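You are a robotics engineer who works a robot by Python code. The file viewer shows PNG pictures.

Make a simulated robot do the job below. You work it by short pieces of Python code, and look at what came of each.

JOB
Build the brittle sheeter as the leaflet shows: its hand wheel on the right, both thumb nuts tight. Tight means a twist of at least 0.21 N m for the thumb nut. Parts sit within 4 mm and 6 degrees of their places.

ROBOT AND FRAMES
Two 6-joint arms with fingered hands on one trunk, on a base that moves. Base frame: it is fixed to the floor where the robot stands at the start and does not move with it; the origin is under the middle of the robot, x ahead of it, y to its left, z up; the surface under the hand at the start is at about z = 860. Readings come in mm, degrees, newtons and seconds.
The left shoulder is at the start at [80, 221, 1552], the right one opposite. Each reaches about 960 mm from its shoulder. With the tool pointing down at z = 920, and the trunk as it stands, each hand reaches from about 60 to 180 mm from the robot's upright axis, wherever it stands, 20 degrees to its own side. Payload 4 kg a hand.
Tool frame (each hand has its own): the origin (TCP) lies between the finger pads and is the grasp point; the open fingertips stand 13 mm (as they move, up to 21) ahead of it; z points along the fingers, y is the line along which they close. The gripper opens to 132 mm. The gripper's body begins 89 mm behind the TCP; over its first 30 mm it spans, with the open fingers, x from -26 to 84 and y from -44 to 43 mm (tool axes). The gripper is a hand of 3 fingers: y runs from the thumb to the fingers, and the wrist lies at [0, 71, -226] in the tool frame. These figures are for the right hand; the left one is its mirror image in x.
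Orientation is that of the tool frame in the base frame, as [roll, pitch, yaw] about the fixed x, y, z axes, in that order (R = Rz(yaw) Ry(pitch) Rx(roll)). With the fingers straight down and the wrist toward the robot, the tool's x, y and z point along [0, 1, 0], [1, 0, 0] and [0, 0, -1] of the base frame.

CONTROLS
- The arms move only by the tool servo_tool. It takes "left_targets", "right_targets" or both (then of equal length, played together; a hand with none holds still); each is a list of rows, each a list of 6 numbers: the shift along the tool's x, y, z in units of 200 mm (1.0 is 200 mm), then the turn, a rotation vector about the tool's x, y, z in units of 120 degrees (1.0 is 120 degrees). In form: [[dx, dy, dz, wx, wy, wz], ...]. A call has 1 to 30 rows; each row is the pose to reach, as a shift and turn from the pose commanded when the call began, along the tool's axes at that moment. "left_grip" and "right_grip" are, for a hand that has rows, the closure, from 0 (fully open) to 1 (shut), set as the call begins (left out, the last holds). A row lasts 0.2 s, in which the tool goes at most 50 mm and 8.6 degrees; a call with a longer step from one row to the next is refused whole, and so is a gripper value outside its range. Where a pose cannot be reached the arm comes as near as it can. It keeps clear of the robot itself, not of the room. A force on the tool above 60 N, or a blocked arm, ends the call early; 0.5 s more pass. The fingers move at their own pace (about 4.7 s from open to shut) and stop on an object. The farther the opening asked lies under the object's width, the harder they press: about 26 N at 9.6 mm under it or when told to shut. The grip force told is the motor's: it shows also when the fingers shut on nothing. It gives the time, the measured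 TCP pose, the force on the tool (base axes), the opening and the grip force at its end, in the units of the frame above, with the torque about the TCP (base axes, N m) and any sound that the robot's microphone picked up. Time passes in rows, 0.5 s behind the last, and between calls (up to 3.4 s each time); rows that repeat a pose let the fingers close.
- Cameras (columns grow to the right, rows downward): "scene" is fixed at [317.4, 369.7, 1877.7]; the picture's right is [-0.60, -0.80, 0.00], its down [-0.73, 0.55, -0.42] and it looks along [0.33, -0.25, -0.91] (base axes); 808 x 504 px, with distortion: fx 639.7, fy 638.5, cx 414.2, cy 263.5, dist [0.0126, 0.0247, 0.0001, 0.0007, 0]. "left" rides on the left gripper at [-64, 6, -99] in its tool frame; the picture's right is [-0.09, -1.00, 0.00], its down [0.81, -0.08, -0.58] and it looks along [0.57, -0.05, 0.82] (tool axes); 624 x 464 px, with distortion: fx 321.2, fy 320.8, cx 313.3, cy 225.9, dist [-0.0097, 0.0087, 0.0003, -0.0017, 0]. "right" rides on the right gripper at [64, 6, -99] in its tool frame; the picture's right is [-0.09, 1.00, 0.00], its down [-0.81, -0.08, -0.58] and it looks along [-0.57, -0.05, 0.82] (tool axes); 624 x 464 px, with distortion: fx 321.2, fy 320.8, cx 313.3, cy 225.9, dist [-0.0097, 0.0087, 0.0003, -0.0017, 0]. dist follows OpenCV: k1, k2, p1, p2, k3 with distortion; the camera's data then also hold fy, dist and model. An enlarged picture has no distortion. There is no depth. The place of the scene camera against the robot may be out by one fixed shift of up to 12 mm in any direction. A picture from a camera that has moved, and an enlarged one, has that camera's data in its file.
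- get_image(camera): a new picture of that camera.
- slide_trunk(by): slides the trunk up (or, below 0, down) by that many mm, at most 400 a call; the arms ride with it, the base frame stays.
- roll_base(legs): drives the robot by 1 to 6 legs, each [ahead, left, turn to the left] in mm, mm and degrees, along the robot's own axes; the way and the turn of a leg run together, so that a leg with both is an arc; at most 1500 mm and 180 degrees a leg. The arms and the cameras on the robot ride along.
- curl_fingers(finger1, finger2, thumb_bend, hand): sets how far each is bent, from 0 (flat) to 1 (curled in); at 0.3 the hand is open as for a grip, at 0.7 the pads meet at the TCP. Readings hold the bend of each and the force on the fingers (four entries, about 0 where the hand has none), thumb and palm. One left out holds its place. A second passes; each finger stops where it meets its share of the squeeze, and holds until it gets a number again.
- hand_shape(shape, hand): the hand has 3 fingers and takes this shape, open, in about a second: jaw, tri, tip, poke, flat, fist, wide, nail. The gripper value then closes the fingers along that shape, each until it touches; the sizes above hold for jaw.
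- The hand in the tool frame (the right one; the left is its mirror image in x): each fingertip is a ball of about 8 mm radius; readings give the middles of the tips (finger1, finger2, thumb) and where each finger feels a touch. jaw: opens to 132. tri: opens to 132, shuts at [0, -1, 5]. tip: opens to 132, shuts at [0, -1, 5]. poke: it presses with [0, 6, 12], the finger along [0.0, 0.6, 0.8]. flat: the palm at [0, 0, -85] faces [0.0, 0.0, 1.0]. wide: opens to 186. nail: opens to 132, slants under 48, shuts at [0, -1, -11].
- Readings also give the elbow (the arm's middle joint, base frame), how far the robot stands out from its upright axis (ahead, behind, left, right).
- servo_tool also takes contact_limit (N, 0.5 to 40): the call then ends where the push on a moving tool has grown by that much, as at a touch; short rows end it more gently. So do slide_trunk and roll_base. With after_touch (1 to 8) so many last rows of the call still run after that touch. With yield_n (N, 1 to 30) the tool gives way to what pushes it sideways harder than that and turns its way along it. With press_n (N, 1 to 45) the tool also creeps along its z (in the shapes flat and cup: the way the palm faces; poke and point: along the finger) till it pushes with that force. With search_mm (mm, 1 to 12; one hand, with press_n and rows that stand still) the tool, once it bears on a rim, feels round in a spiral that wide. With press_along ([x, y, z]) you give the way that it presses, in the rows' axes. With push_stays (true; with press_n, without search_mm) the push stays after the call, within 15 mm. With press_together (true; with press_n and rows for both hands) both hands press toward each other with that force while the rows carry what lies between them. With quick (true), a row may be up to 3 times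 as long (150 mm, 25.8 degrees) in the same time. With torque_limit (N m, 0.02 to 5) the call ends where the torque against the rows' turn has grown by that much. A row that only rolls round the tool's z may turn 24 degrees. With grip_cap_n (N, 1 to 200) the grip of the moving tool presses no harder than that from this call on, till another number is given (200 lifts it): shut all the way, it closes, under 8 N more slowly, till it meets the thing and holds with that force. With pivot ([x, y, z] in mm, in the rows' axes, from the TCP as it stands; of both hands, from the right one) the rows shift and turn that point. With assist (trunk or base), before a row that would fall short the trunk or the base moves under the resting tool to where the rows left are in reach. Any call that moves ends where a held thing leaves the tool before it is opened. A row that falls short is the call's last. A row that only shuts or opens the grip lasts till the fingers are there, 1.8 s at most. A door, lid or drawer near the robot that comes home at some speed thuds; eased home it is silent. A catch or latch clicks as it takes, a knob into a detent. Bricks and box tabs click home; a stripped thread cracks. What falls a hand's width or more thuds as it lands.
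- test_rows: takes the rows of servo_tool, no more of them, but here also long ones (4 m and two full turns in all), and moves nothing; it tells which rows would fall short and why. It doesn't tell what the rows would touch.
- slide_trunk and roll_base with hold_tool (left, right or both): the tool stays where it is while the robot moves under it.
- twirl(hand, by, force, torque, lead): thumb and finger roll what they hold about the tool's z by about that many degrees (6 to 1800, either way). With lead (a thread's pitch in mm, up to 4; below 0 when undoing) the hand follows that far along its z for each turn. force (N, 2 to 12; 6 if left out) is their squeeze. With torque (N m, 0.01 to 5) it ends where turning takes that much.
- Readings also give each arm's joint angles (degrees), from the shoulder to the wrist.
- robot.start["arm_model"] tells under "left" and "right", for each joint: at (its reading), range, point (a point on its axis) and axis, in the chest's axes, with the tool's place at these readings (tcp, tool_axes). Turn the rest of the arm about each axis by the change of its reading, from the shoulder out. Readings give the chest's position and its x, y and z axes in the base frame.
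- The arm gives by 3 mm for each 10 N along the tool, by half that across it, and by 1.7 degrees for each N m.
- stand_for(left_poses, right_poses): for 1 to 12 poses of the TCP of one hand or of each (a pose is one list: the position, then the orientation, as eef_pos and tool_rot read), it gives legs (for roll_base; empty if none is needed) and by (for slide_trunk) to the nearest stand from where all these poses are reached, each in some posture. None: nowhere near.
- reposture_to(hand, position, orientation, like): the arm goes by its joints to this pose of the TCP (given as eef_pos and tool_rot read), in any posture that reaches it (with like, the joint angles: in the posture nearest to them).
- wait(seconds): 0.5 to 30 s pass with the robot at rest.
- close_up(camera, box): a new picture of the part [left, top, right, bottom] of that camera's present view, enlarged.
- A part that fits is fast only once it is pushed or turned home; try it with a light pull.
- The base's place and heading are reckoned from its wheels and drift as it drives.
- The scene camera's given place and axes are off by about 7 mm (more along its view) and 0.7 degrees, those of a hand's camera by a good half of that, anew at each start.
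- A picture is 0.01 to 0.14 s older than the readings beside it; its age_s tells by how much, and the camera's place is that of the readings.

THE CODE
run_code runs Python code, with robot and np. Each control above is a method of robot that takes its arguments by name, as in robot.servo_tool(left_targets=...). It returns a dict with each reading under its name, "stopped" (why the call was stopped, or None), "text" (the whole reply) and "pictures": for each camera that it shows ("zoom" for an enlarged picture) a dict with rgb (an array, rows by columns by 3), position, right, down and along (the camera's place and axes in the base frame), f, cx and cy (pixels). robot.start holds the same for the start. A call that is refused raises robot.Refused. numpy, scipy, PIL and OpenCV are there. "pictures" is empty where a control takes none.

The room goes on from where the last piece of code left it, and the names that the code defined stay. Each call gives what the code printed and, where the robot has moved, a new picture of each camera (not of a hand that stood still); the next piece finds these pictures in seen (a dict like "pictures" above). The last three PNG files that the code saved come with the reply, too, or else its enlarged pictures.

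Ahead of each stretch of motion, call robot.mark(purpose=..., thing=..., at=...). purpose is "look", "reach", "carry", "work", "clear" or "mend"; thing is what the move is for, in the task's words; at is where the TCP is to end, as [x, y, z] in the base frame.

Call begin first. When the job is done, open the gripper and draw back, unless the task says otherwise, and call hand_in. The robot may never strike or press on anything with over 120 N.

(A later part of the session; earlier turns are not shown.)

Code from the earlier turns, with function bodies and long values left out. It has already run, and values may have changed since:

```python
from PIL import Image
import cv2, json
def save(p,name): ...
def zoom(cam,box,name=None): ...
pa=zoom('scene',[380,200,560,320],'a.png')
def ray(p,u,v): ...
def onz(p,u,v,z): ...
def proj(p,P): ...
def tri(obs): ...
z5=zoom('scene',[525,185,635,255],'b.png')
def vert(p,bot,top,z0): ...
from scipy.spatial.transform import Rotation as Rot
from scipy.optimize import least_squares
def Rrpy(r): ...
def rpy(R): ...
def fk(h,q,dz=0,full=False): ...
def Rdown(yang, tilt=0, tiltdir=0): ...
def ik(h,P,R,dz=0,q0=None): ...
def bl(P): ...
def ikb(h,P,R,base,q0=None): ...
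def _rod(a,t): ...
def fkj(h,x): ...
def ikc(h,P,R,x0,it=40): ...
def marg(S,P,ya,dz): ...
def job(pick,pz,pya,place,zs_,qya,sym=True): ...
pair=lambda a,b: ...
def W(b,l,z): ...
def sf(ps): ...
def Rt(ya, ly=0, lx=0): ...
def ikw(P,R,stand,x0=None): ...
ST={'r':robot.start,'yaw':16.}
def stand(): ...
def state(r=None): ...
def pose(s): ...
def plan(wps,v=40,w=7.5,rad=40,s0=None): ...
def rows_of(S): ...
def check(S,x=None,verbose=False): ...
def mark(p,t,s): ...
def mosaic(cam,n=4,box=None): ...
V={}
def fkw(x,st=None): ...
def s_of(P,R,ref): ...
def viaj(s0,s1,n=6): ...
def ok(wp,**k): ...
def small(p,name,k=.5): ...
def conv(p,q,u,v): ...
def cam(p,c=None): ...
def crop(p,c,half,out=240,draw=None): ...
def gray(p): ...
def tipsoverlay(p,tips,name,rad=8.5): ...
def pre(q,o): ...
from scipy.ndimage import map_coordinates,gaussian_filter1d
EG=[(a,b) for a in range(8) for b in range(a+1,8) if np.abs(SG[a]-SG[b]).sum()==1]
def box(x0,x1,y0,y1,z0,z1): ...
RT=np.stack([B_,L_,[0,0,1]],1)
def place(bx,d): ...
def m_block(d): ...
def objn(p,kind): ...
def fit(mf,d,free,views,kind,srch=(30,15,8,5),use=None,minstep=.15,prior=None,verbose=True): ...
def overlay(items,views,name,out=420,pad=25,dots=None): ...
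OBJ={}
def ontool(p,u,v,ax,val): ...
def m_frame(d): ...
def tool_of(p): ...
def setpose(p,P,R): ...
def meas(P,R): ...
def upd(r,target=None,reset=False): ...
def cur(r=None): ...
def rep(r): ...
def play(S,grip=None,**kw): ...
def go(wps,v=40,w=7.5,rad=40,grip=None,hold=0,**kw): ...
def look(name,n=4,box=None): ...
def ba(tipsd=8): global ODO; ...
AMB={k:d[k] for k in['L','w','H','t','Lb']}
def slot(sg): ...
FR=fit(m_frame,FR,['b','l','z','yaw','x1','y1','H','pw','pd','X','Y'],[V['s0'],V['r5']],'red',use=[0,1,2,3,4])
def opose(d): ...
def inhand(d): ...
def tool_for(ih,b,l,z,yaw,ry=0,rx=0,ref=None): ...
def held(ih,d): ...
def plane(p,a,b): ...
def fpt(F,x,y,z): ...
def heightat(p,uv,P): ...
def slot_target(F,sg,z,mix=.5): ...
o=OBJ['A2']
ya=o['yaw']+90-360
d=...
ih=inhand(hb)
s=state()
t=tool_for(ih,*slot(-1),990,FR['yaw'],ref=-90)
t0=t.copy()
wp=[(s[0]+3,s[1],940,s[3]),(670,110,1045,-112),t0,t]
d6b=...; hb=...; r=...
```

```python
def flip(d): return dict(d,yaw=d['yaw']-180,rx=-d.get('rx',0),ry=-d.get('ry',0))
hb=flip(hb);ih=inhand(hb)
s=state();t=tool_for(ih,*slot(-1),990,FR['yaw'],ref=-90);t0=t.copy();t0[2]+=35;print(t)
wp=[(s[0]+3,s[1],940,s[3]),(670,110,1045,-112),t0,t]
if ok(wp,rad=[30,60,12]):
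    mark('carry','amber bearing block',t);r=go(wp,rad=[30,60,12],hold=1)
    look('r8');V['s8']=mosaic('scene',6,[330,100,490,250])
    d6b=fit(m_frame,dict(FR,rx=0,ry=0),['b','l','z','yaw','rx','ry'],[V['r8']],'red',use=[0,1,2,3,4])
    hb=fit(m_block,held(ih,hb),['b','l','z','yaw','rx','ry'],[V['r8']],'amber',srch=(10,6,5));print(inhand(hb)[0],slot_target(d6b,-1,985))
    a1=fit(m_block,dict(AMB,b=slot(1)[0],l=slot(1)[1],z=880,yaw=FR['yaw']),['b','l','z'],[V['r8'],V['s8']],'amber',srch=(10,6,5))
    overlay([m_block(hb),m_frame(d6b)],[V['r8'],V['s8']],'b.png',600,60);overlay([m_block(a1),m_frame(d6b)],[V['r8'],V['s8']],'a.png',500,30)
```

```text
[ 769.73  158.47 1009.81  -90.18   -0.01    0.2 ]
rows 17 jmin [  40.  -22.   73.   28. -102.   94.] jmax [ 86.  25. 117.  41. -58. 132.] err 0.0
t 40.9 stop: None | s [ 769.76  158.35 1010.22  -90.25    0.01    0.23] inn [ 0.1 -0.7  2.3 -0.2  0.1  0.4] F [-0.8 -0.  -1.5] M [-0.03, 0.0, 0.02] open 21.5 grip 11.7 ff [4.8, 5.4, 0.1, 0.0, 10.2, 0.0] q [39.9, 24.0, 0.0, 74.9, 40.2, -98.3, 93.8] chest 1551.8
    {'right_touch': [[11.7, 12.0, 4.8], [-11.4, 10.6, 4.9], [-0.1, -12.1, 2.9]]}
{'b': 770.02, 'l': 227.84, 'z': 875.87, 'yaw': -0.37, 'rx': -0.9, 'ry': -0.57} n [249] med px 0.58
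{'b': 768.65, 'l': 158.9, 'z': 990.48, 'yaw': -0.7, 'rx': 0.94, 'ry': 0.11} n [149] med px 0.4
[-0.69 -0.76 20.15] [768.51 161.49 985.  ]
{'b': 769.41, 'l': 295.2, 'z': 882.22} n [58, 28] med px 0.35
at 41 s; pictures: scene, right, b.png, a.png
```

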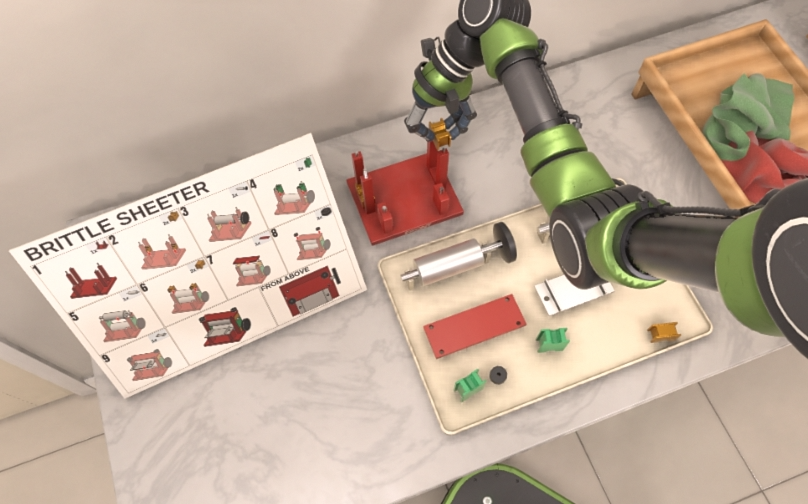

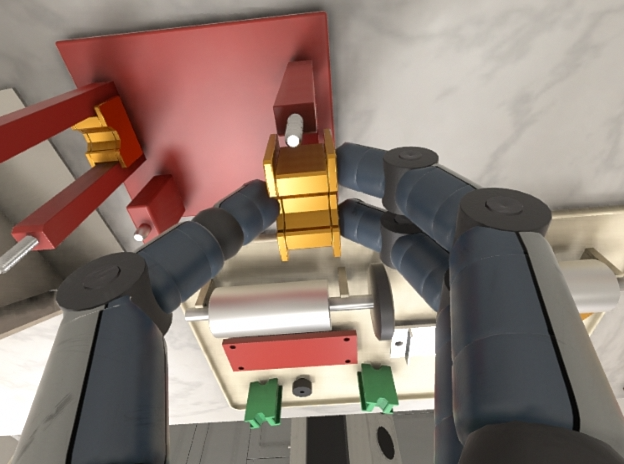

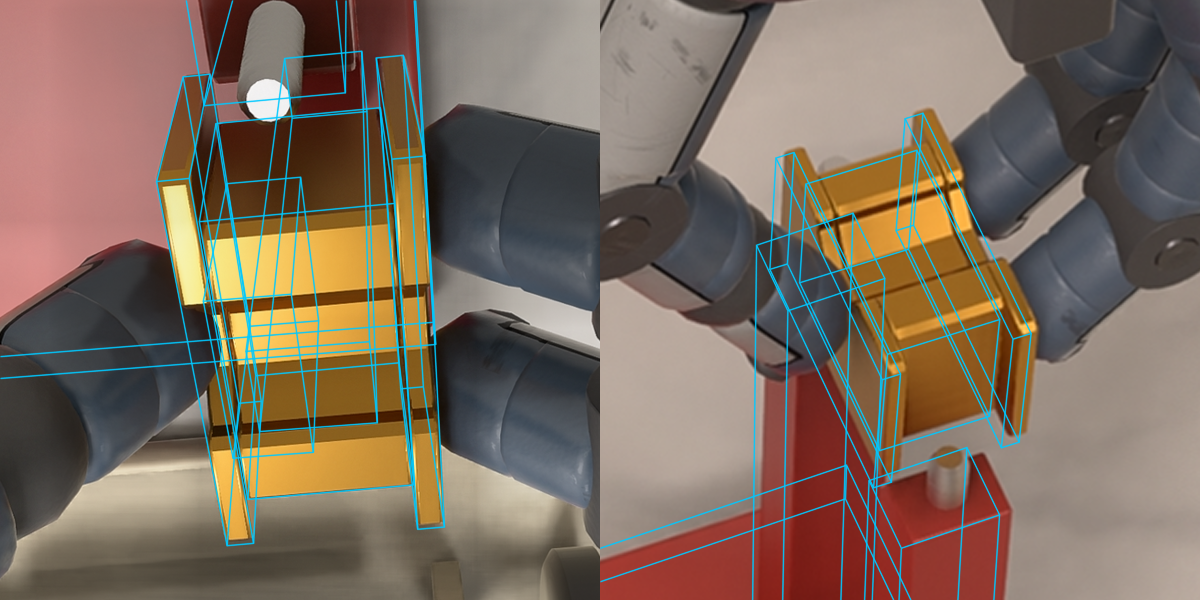

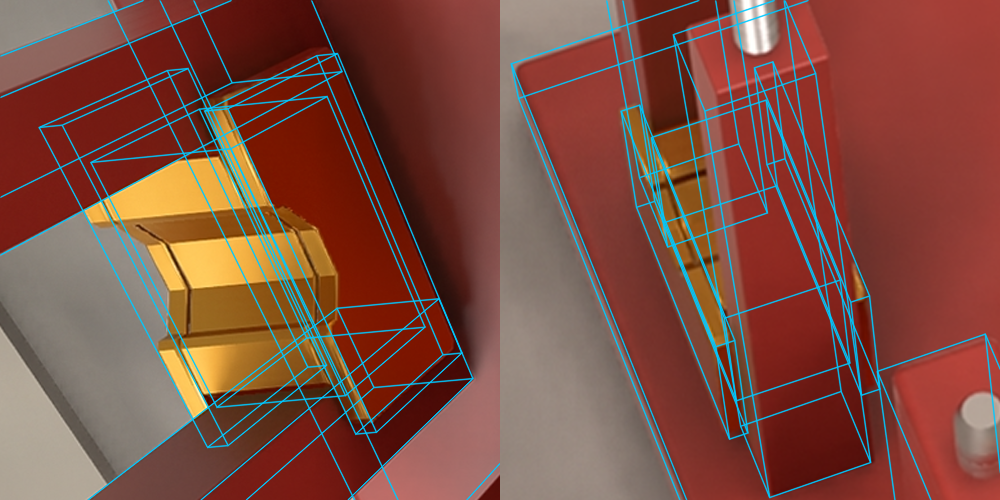

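```python
def refine(mf,d,free,views,kind,use=None,sd=(.8,.15),wt=.4,iters=3,srch=(6,)):
    # shape and per-view camera errors together; returns d and corrected copies of the views
    E=np.zeros((len(views),6))
    def vv(i,e):
        q=cam(views[i],e);q['cam']=views[i]['cam'];return q
    for v in views: objn(v,kind)
    for it in range(iters):
        fit(mf,d,['b'],[vv(i,E[i]) for i in range(len(views))],kind,srch=(20,) if it==0 else srch,use=use,verbose=False);data=fit.data
        def f(x):
            dd={**d,**dict(zip(free,x))};b_=mf(dd);e=x[len(free):].reshape(-1,6)
            return np.concatenate([wt*((proj(cam(vv(k,e[k])),b_[i,a]*(1-t)+b_[i,b]*t)-F)*N).sum(1) for k,(q,i,a,b,t,N,F) in enumerate(data)]+[(e/np.repeat(sd,3)).ravel()*.5]*4)
        s=least_squares(f,np.r_[[d[k] for k in free],E.ravel()],loss='cauchy',f_scale=1.5 if it==0 else .5);d={**d,**dict(zip(free,s.x))};E=s.x[len(free):].reshape(-1,6)
    print({k:round(float(d[k]),2) for k in free},'med px',np.median(np.abs(s.fun)/wt).round(2));print(E)
    return d,[vv(i,E[i]) for i in range(len(views))]
F2,vs=refine(m_frame,FR,['b','l','z','yaw','x1','y1','H','pw','pd','X','Y'],[V[k] for k in('s0','r5','r6','r8')],'red',use=[0,1,2,3,4])
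hb2=fit(m_block,hb,['b','l','z','yaw','rx','ry'],[vs[3]],'amber',srch=(20,10,6,5));print(slot_target(F2,-1,985))
hs=fit(m_block,hb2,['b','l'],[V['s8']],'amber',srch=(10,6,4));Fs=fit(m_frame,F2,['b','l'],[V['s8']],'red',use=[2,3],srch=(6,4));print(slot_target(Fs,-1,985))
overlay([m_block(hb2),m_frame(F2)],[vs[3],V['s8']],'b.png',600,90);overlay([m_frame(F2)],[vs[3]],'a.png',1200,0);
```

```text
{'b': 769.48, 'l': 226.29, 'z': 870.95, 'yaw': -0.56, 'x1': 55.25, 'y1': 88.42, 'H': 112.65, 'pw': 15.63, 'pd': 12.9, 'X': 22.75, 'Y': 68.87} med px 0.38
[[  0.33   0.55 -13.58  -0.13   0.03   0.03]
 [ -0.02  -0.74   1.09   0.08  -0.04  -0.03]
 [ -0.52   0.24  -0.4    0.11  -0.05  -0.05]
 [  2.82  -0.1   -0.73  -0.    -0.08   0.14]]
{'b': 769.8, 'l': 158.55, 'z': 990.54, 'yaw': -0.43, 'rx': 0.16, 'ry': -7.26} n [57] med px 0.16
[768.81 157.42 985.  ]
{'b': 771.26, 'l': 156.97} n [55] med px 0.95
{'b': 770.7, 'l': 227.7} n [42] med px 0.52
[770.02 158.83 985.  ]
at 41 s; pictures: b.png, a.png
```

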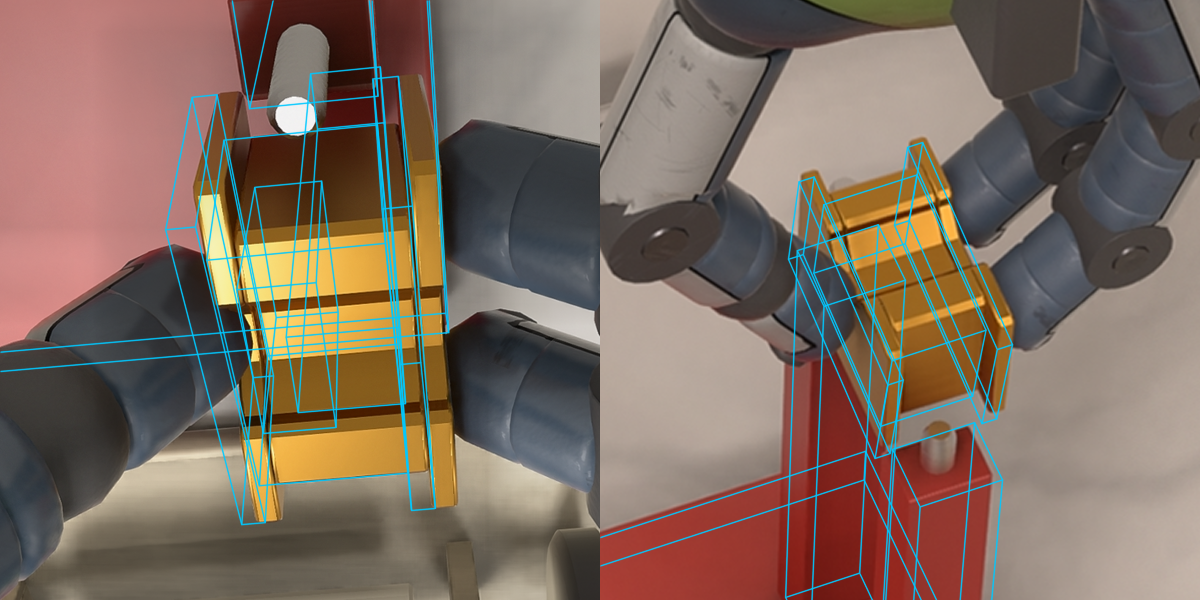

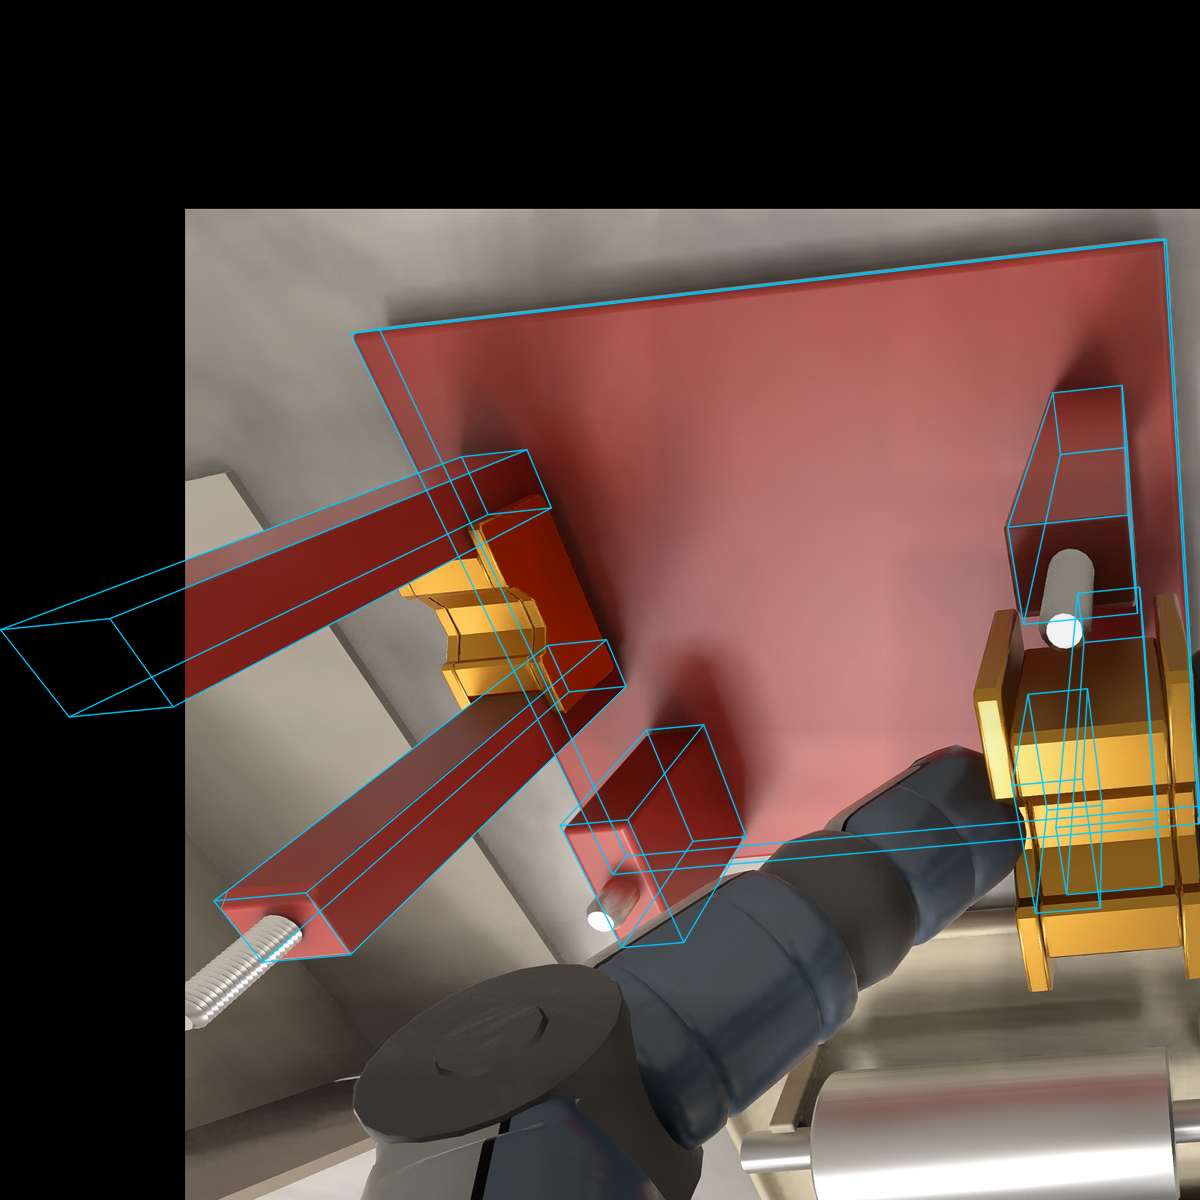

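```python
k=68.1/F2['Y'];FR=dict(F2,**{n:F2[n]*k for n in['x1','y1','H','pw','pd','X','Y']});FR['z']=985-FR['H']
FR=fit(m_frame,FR,['b','l'],[V['s0']],'red',use=[0,1,2,3,4],srch=(10,6,4));print(FR)
def locate(p,mf=None,d=None,kind='red',use=(0,1,2,3,4),sd=(1.5,.2),srch=(30,16,8,5),wt=.4,adopt=True):
    mf=mf or m_frame;d=d or FR;objn(p,kind);P0,R0=p['tool'];x=np.zeros(6);bx=mf(d)
    def vv(x):
        q=dict(p);setpose(q,P0+RT@x[:3],Rot.from_rotvec(RT@np.radians(x[3:])).as_matrix()@R0);return q
    for sr in srch:
        fit(mf,d,['b'],[vv(x)],kind,srch=(sr,),use=use,verbose=False);_,i,a,b,t,N,F=fit.data[0];X=bx[i,a]*(1-t)+bx[i,b]*t;c=max(1,sr/5)
        def f(x):
            e=((proj(cam(vv(x)),X)-F)*N).sum(1);return np.r_[wt*np.sign(e)*c*np.sqrt(np.log1p((e/c)**2)),x/np.repeat(sd,3)]
        s=least_squares(f,x);x=s.x
    print('locate',x.round(2),'n',len(i),'med',np.median(np.abs(s.fun[:-6])/wt).round(2))
    setpose(p,*vv(x)['tool'])
    if adopt: ST['C']=p['tool'];ST['var']=.03
    return p
ih=inhand(hb);locate(V['r8'])
hb=fit(m_block,held(ih,hb),['b','l','z','yaw','rx','ry'],[V['r8']],'amber',srch=(6,5));ih=inhand(hb);print(slot(-1))
hs=fit(m_block,hb,['b','l'],[V['s8']],'amber',srch=(10,6,4))
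for k in['r5','r6']: locate(dict(V[k]),adopt=False)
overlay([m_block(hb),m_frame(FR)],[V['r8'],V['s8']],'b.png',600,90);
```

```text
{'b': 770.1, 'l': 227.01} n [236] med px 0.51
{'b': np.float64(770.095723555424), 'l': np.float64(227.0083701362002), 'z': np.float64(873.6160865722744), 'yaw': np.float64(-0.5587314532772805), 'X': np.float64(22.496862799912513), 'Y': np.float64(68.1), 'pw': np.float64(15.457005693581825), 'pd': np.float64(12.753204599674456), 'H': np.float64(111.38391342772563), 'x0': 87, 'x1': np.float64(54.630033534709895), 'y1': np.float64(87.42654479838922), 'T': 10, 'fx': 60, 'fd': 36, 'fy': 52.5, 'fw': 16, 'fH': 50}
locate [ 0.19 -1.1   0.52 -0.01 -0.   -0.16] n 246 med 0.36
{'b': 768.85, 'l': 157.8, 'z': 990.99, 'yaw': -0.84, 'rx': 0.92, 'ry': 0.03} n [150] med px 0.4
[769.43 158.91]
{'b': 769.25, 'l': 157.37} n [54] med px 0.5
locate [ 0.15  0.18 -1.78  0.01 -0.05 -0.01] n 196 med 0.16
locate [ 0.15  0.62  0.28  0.06 -0.13  0.03] n 207 med 0.3
at 41 s; pictures: b.png
```

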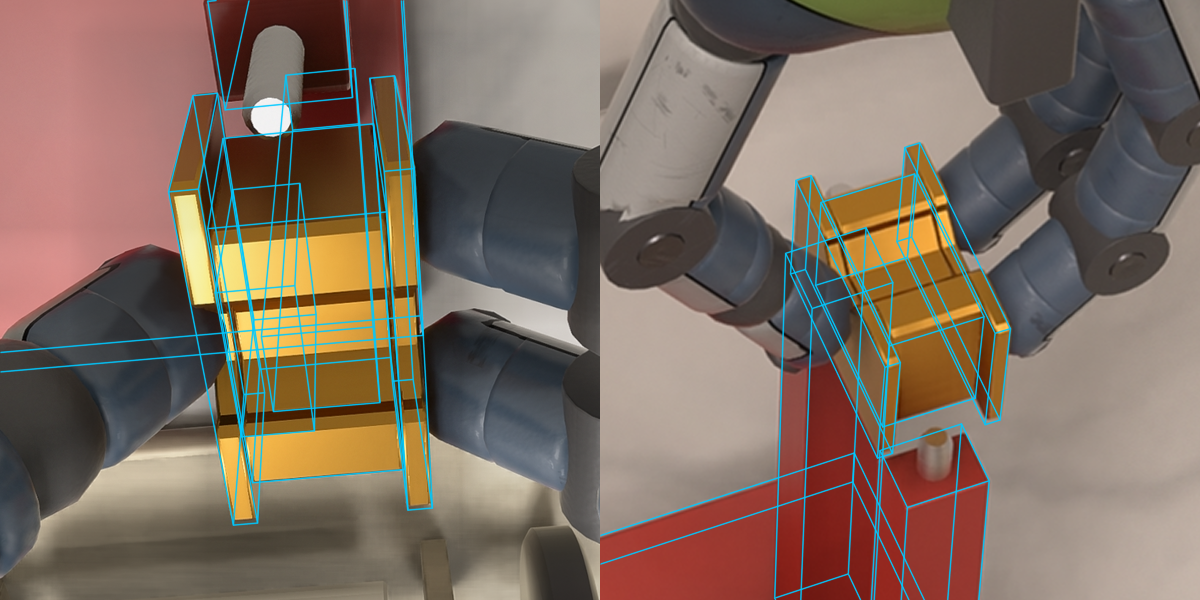

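```python
def insert(ih,sg,zend,thing,lim=4):
    z0=held(ih,{})['z'];T=lambda z:tool_for(ih,*slot(sg),z,FR['yaw'])
    mark('carry',thing,T(zend))
    return go([T(z0-1.5),T(zend)],v=5,rad=1,contact_limit=lim)
r=insert(ih,-1,903.2,'amber bearing block')
a=zoom('scene',[390,110,490,230],'b.png')
```

```text
t 45.4 stop: None | s [770.08 158.49 923.4  -90.15   0.03   1.18] inn [-0.3 -1.   0.4  0.2  0.2 -0.1] F [ 0.5  0.  -0.9] M [0.02, 0.0, 0.01] open 21.5 grip 12.4 ff [4.7, 5.2, 0.1, 0.0, 10.8, 0.0] q [39.6, 25.6, 0.0, 57.5, 39.2, -86.0, 83.5] chest 1551.8
    {'right_touch': [[12.6, 12.0, 4.9], [-10.7, 11.3, 4.9], [-0.1, -12.2, 3.2]]}
at 45 s; pictures: scene, right, b.png
```

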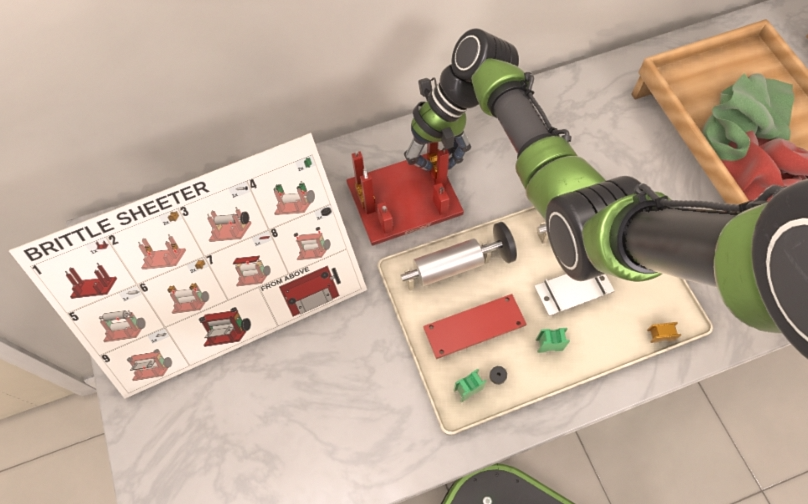

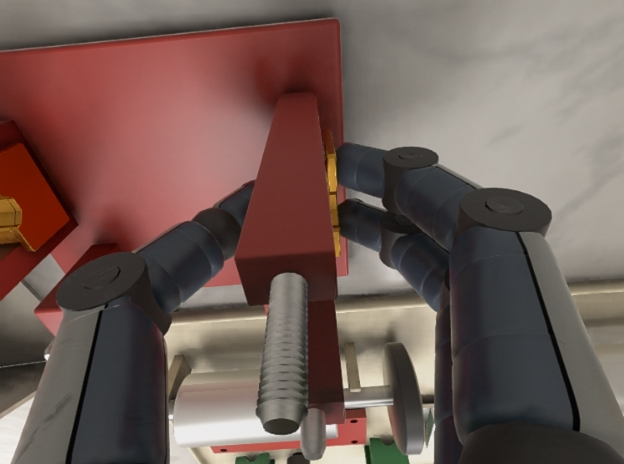

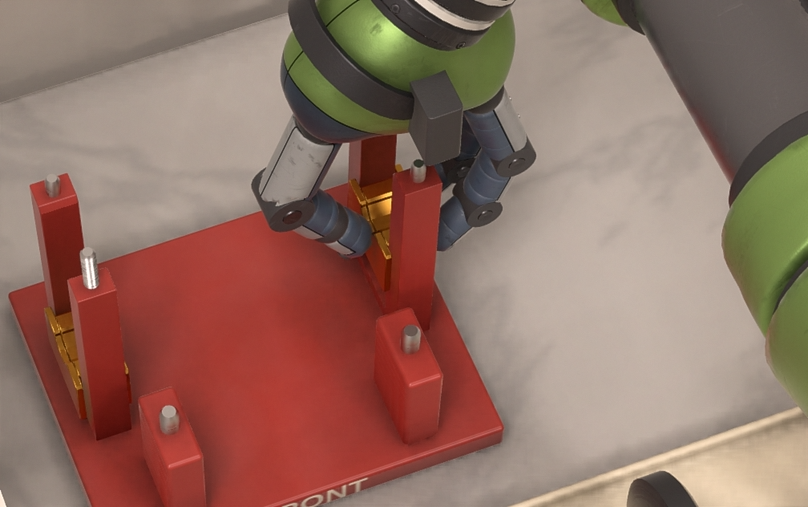

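```python
def cyls(d): # along local y (left positive)
    c=[(d['R'],-d['Lr']/2,d['Lr']/2),(d['ra'],-d['aR'],d['aL'])]
    if 'Rw' in d: c.append((d['Rw'],-d['aR']-d['tw'],-d['aR']))
    return np.array(c)
def cpts(d,i,s,th):
    c=cyls(d)[i];P,R=opose(d);return np.c_[c[:,0]*np.cos(th),c[:,1]+(c[:,2]-c[:,1])*s,c[:,0]*np.sin(th)]@R.T+P
def csamp(d,q):
    P,R=opose(d);o=R.T@(q['position']-P);out=[]
    for i,(r_,y0,y1) in enumerate(cyls(d)):
        a=np.arctan2(o[2],o[0]);h=np.arccos(r_/np.hypot(o[0],o[2]));n=int(max(3,(y1-y0)/2.5))
        out+=[(i,s,a+sg*h,1,0) for sg in(1,-1) for s in np.linspace(.03,.97,n)]+[(i,s,t,0,1) for s in(0,1) for t in np.linspace(0,2*np.pi,int(24+r_*2),endpoint=False)]
    return np.array(out)
def fitc(d,free,views,srch=(30,15,8,5),verbose=True,prior=None):
    d=dict(d)
    for sr in srch:
        data=[]
        for p in views:
            q=cam(p);S=csamp(d,q);i=S[:,0].astype(int);U=proj(q,cpts(d,i,S[:,1],S[:,2]));T=proj(q,cpts(d,i,S[:,1]+1e-3*S[:,3],S[:,2]+1e-3*S[:,4]))-U;T/=np.linalg.norm(T,axis=1)[:,None];N=np.c_[T[:,1],-T[:,0]]
            H,Wd=p['rgb'].shape[:2];mask=np.zeros((H,Wd),np.uint8)
            for k in set(i): cv2.fillConvexPoly(mask,cv2.convexHull(np.clip(U[i==k]*16,-1e6,1e6).round().astype(np.int32)),1,shift=4)
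            sm=lambda A,X,o=1:map_coordinates(A,[X[...,1],X[...,0]],order=o,mode='nearest',output=float)
            a1=sm(mask,U+2.5*N,0);a0=sm(mask,U-2.5*N,0);N*=np.where(a1<a0,1,-1)[:,None];k=(a1!=a0)&(U[:,0]>sr)&(U[:,1]>sr)&(U[:,0]<Wd-sr)&(U[:,1]<H-sr)
            s=np.arange(-sr-3,sr+3.01,.5);X=U[:,None]+s[None,:,None]*N[:,None];ch=[sm(p['rgb'][...,c],X) for c in range(3)]
            g=np.hypot(gaussian_filter1d(np.log(sum(ch)+60),2,axis=1,order=1),6*gaussian_filter1d(np.log((ch[0]+20)/(ch[2]+20)),2,axis=1,order=1))
            j=g[:,6:-6].argmax(1)+6;ar=np.arange(len(j));blue=(ch[2]/(ch[0]+1));k&=(g[ar,j]>.015)&(j>6)&(j<len(s)-7)&(blue[ar,j-6]<1.25)
            data.append((q,i[k],S[k,1],S[k,2],N[k],X[ar,j][k]))
        x00=np.array([d[k] for k in free],float)
        def f(x):
            dd={**d,**dict(zip(free,x))};return np.concatenate([((proj(q,cpts(dd,i,s,t))-F)*N).sum(1) for q,i,s,t,N,F in data if len(i)]+[(x-x00)*.05,[(dd[k]-v[0])/v[1] for k,v in (prior or {}).items()]])
        s_=least_squares(f,x00,loss='cauchy',f_scale=max(1.2,sr/5));d.update(zip(free,s_.x))
    if verbose: print({k:round(float(d[k]),2) for k in free},'n',[len(x[1]) for x in data],'med px',np.median(np.abs(s_.fun)).round(2))
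    return d
def overc(d,views,name,out=600,extra=[]):
    tiles=[]
    for p in views:
        q=cam(p);S=csamp(d,q);u=proj(q,cpts(d,S[:,0].astype(int),S[:,1],S[:,2]));H,Wd=p['rgb'].shape[:2];uc=np.clip(u,0,[Wd,H]);im,A=crop(p,(uc.min(0)+uc.max(0))/2,(uc.max(0)-uc.min(0)).max()/2+20,out)
        for x in u@A[:,:2].T+A[:,2]: cv2.circle(im,tuple((x*16).round().astype(int).tolist()),16,(0,120,255),-1,cv2.LINE_AA,4)
        for bx in extra:
            for u in (proj(q,bx.reshape(-1,3))@A[:,:2].T+A[:,2]).reshape(-1,8,2):
                for a,b in EG: cv2.line(im,tuple((u[a]*16).round().astype(int).tolist()),tuple((u[b]*16).round().astype(int).tolist()),(0,220,220),1,cv2.LINE_AA,4)
        tiles.append(im)
    im=np.hstack(tiles)
    if name: Image.fromarray(im).save(name)
    return im
look('r9');locate(V['r9'])
s0=cam(V['s0']);X,e=tri([(s0,*conv(pa,s0,117,332)),(cam(V['r5']),661*2,574*2)]);print(bl(X),e)
X2=bl(onz(s0,*conv(pa,s0,538,186),X[2]));print(X2);X=bl(X)
R1=dict(b=(X[0]+X2[0])/2,l=X[1]-84,z=X[2],yaw=np.degrees(np.arctan2(X2[0]-X[0],X[1]-X2[1])),R=25,Lr=111,ra=6.5,aL=84,aR=X[1]-84-X2[1],Rw=35,tw=12)
vs=[V['s0'],V['r8'],V['r9']]
R1=fitc(R1,['b','l','z','yaw','R','Lr','ra','aL','aR','Rw','tw'],vs+[V['r6'],V['r3']],srch=(15,10,6,4));i1=overc(R1,vs[:2],None,700)
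X=bl(onz(s0,*conv(z5,s0,105,329),R1['z']));X2=bl(onz(s0,*conv(z5,s0,738,108),R1['z']));print(X,X2)
R2=dict(b=(X[0]+X2[0])/2,l=(X[1]+X2[1])/2,z=R1['z'],yaw=np.degrees(np.arctan2(X2[0]-X[0],X[1]-X2[1])),**{k:R1[k] for k in['R','Lr','ra','aL']},aR=R1['aL'])
R2=fitc(R2,['b','l','z','yaw'],[V['s0'],V['r8'],V['r2'],V['r5']],srch=(50,30,15,10,6,4));i2=overc(R2,[V['s0'],V['r2']],None,700)
Image.fromarray(np.vstack([i1[120:580],i2])).save('a.png')
```

```text
locate [ 0.01 -0.23 -0.76  0.28 -0.25  0.18] n 110 med 0.44
[590.83 294.71 903.79] [0.14, 0.14]
[587.8  114.59 903.79]
{'b': 591.0, 'l': 211.3, 'z': 902.62, 'yaw': -0.69, 'R': 24.02, 'Lr': 108.71, 'ra': 6.68, 'aL': 83.45, 'aR': 96.39, 'Rw': 35.71, 'tw': 11.52} n [297, 310, 288, 198, 214] med px 1.02
[588.75  44.96 902.62] [ 586.29 -124.37  902.62]
{'b': 587.76, 'l': -38.53, 'z': 902.13, 'yaw': -0.7} n [191, 119, 46, 32] med px 0.76
at 45 s; pictures: a.png
```

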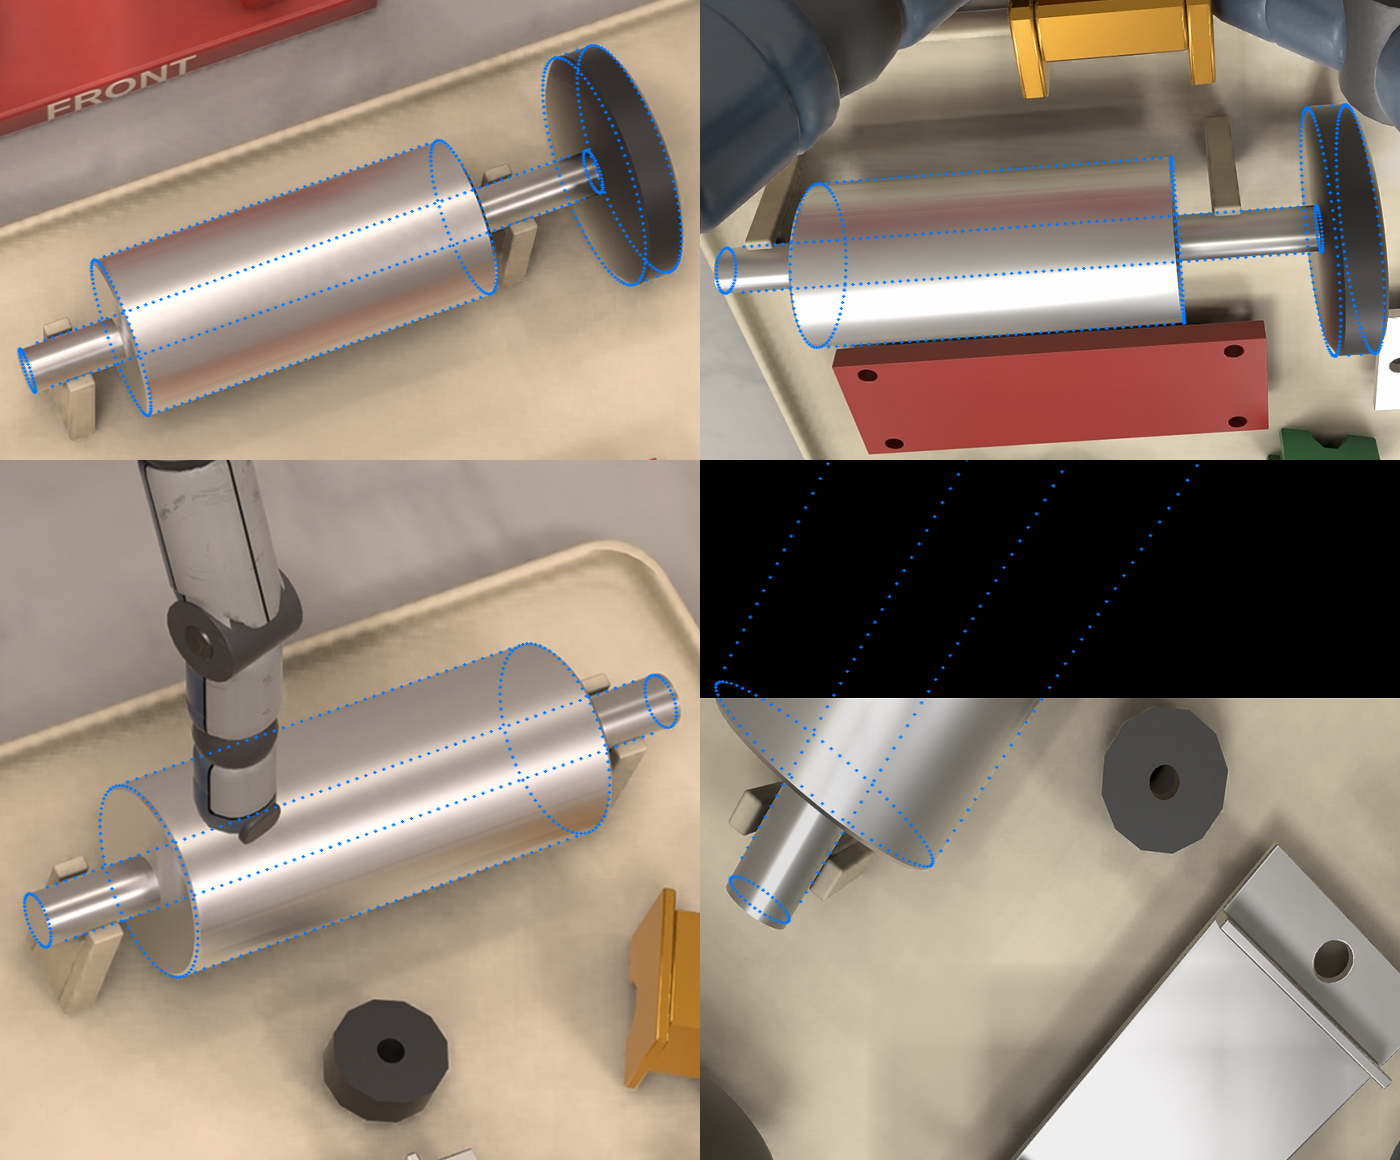

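```python
def around(P,ya,ly,lx,off):
    R=Rt(ya,ly,lx);return np.r_[bl(P-R@np.array(off,float)),ya,ly,lx]
s=state();Pg=fpt(R1,0,-13,0);g=around(Pg,R1['yaw'],0,33,[0,-.4,2.5]);g0=around(Pg,R1['yaw'],0,33,[0,-.4,70])
wp=[(s[0],s[1],1045,s[3]),(690,175,1040,-55,0,22),g0,g]
if ok(wp,rad=[20,60,25]):
    mark('clear','amber bearing block',wp[0]);r=play([s],grip=0.68)
    mark('reach','roller with hand wheel',g);r=go(wp,rad=[20,60,25],grip=0.49,hold=1);print(r['right_fingertips'])
    look('r10');V['s10']=mosaic('scene',6,[330,100,560,320]);small(V['r10'],'a.png');save(V['s10'],'b.png')
    d=fitc(R1,['b','l','z','yaw'],[V['r10']])
    for sg in(1,-1): fit(m_block,dict(AMB,b=slot(sg)[0],l=slot(sg)[1],z=880,yaw=FR['yaw']),['z'],[V['s10']],'amber',srch=(10,6,4))
```

```text
rows 19 jmin [  19.  -15.   60.    2. -118.   18.] jmax [ 40.  26. 114.  40. -88.  95.] err 0.0
right hand would fall short: row 9, 10, 11, 12, 13 (row 9: joint 5 at its end (1 is at the shoulder); short by 14.0 mm and 6.0 degrees; another posture of the arm reaches the last pose; with assist the robot looks for a place from which the rows are in reach)
right fingertips at the last pose, as now bent (base frame): [[642.0, 37.0, 909.0], [635.0, 14.0, 910.0], [609.0, 34.0, 892.0]]
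at 45 s; pictures: scene
```

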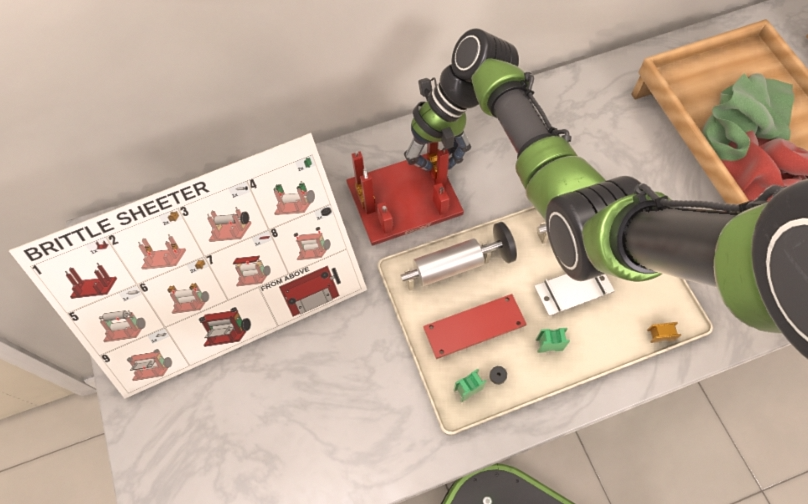

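```python
wp=[(s[0],s[1],1025,s[3]),(690,168,1015,-76,0,12),(600,190,982,-28,0,30),g0,g];rd=[25,40,40,25]
if ok(wp,rad=rd):
    mark('clear','amber bearing block',wp[0]);r=play([s],grip=0.68)
    mark('reach','roller with hand wheel',g);r=go(wp,rad=rd,grip=0.49,hold=1);print(r['right_fingertips'])
    look('r10');V['s10']=mosaic('scene',6,[330,100,560,320]);small(V['r10'],'a.png');small(V['s10'],'b.png',.8)
    d=fitc(R1,['b','l','z','yaw'],[V['r10']])
    for sg in(1,-1): fit(m_block,dict(AMB,b=slot(sg)[0],l=slot(sg)[1],z=880,yaw=FR['yaw']),['z'],[V['s10']],'amber',srch=(10,6,4))
```

```text
rows 18 jmin [  18.  -15.   60.    2. -113.   18.] jmax [ 40.  26. 113.  40. -88.  93.] err 0.0
t 46.7 stop: None | s [770.05 158.11 922.71 -89.97   0.28   0.9 ] inn [-0.4 -1.   0.9 -0.1 -0.1  0.1] F [-0.1 -0.   0.9] M [0.01, 0.02, -0.02] open 43.2 grip 0.0 ff [0.0, 0.0, 0.0, 0.1, 0.0, 0.0] q [39.6, 25.7, 0.0, 57.5, 39.2, -86.0, 83.4] chest 1551.8
    {'left_mean force': [-0.1, 0.04, -0.31], 'right_mean force': [0.06, 0.47, -0.73]}
t 51.8 stop: None | s [589.96 198.52 904.99  -0.71  -0.01  32.94] inn [ 1.1  1.7  0.5  0.5 -0.2  0.1] F [ 0.2 -0.3  0.3] M [-0.03, 0.02, -0.01] open 67.6 grip 0.0 ff [0.0, 0.0, 0.0, 0.0, 0.0, 0.0] q [20.4, -11.5, 0.0, 100.7, 2.1, -96.2, 17.6] chest 1551.5
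[[12.2, 40.9, 4.6], [-12.0, 40.6, 5.4], [-0.5, -43.1, 5.6]]
{'b': 589.96, 'l': 209.26, 'z': 902.75, 'yaw': -0.57} n [178] med px 0.44
{'z': 882.58} n [26] med px 1.46
{'z': 882.12} n [29] med px 0.0
at 52 s; pictures: scene, right, a.png, b.png
```

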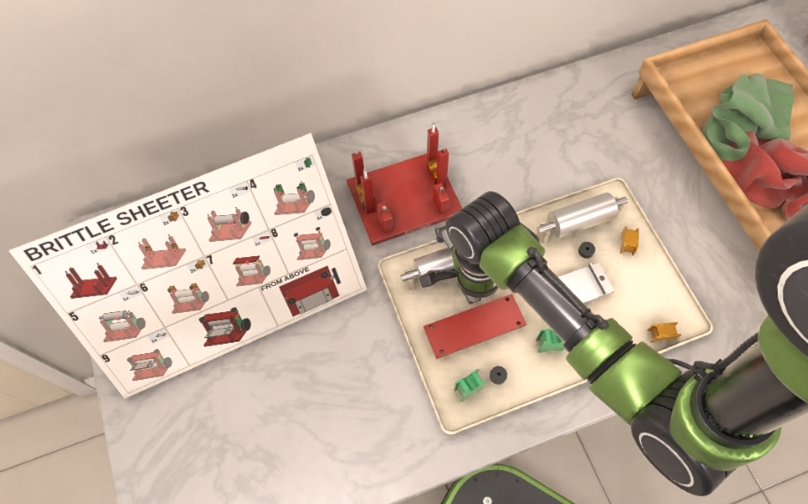

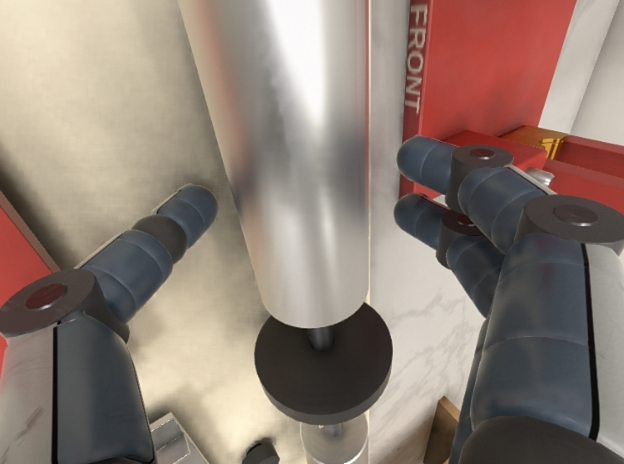

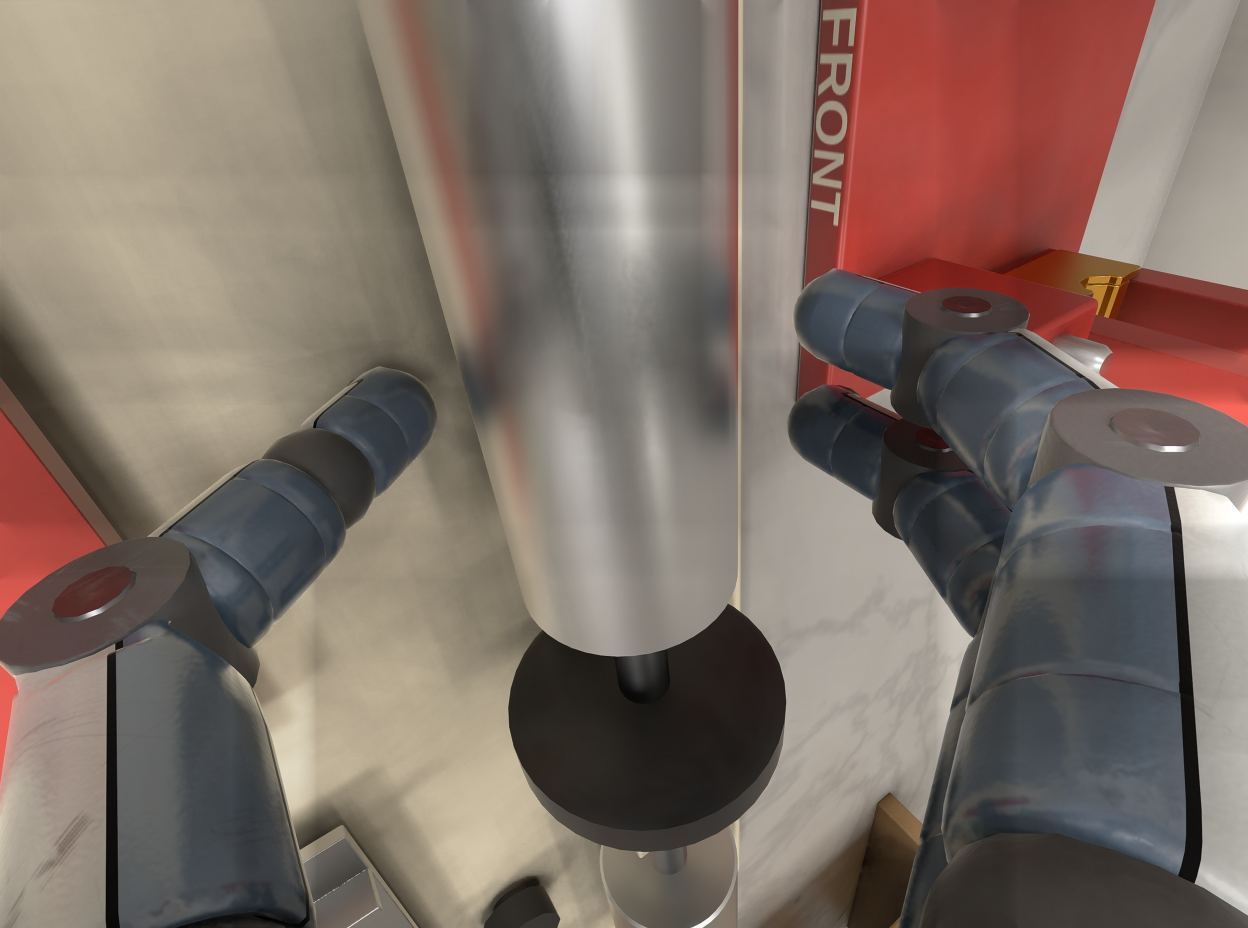

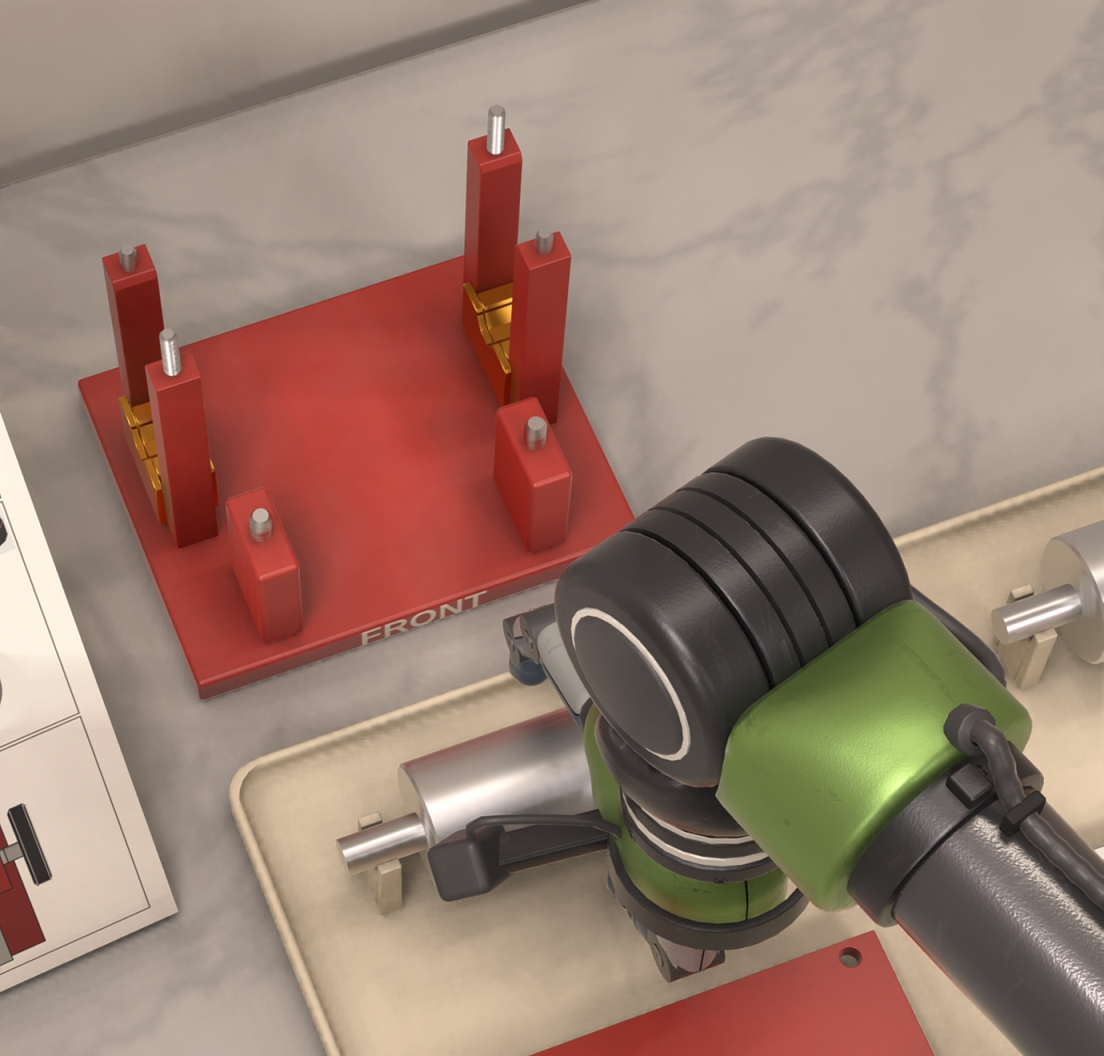

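```python
g=around(fpt(d,0,-12,0),d['yaw'],0,33,[0,-.6,2.5])
r=go([g],grip=1.0,hold=6,grip_cap_n=30);print(r['right_fingertips'])
s=state();s1=s+[0,0,18,0,0,0]
mark('carry','roller with hand wheel',(FR['b'],FR['l']-12,911))
if r['right_finger forces'][4]>12:
    r=go([s1],v=10,hold=2);print(r['right_fingertips'])
    look('r11');hr=fitc(dict(d,z=d['z']+18,rx=0),['b','l','z','yaw','rx'],[V['r11']]);ih=inhand(hr);print(ih[0]);overc(hr,[V['r11']],'a.png',900)
```

```text
t 54.1 stop: None | s [588.99 197.36 905.09  -0.61  -0.01  32.93] inn [ 0.1  0.6 -0.6  0.5 -0.2  0.2] F [ 0.1 -0.3  0.2] M [0.04, 0.02, -0.02] open 42.7 grip 26.4 ff [11.7, 12.3, 0.0, 0.2, 26.8, 0.0] q [20.6, -11.8, 0.0, 100.8, 2.1, -96.0, 17.4] chest 1551.5
    {'left_mean force': [0.22, -0.09, -0.08], 'right_mean force': [-0.3, 0.15, 0.2], 'right_touch': [[12.0, 25.0, 4.6], [-11.3, 24.9, 4.9], [-0.1, -22.9, 2.6]]}
[[11.5, 29.9, 5.4], [-11.3, 30.2, 5.4], [0.1, -28.3, 3.1]]
t 55.9 stop: None | s [589.   197.35 923.31  -0.57  -0.06  32.92] inn [ 0.  -0.1  1.3  0.  -0.1 -0.4] F [ 0.5 -0.2 -6.3] M [0.06, 0.02, 0.02] open 43.1 grip 26.3 ff [11.4, 12.2, 0.0, 0.0, 27.4, 0.0] q [20.6, -12.3, 0.0, 104.7, 1.8, -99.1, 17.0] chest 1551.3
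    {'left_mean force': [-0.02, 0.15, -0.18], 'right_mean force': [-0.12, 0.2, -6.78], 'right_touch': [[12.1, 23.8, 4.6], [-11.2, 24.3, 4.9], [0.1, -23.8, 3.3]]}
[[11.5, 29.9, 5.4], [-11.3, 30.2, 5.4], [0.3, -29.3, 3.5]]
{'b': 590.23, 'l': 209.46, 'z': 922.25, 'yaw': 0.35, 'rx': 1.45} n [161] med px 0.48
[12.03  0.37  1.69]
at 56 s; pictures: scene, right, a.png
```

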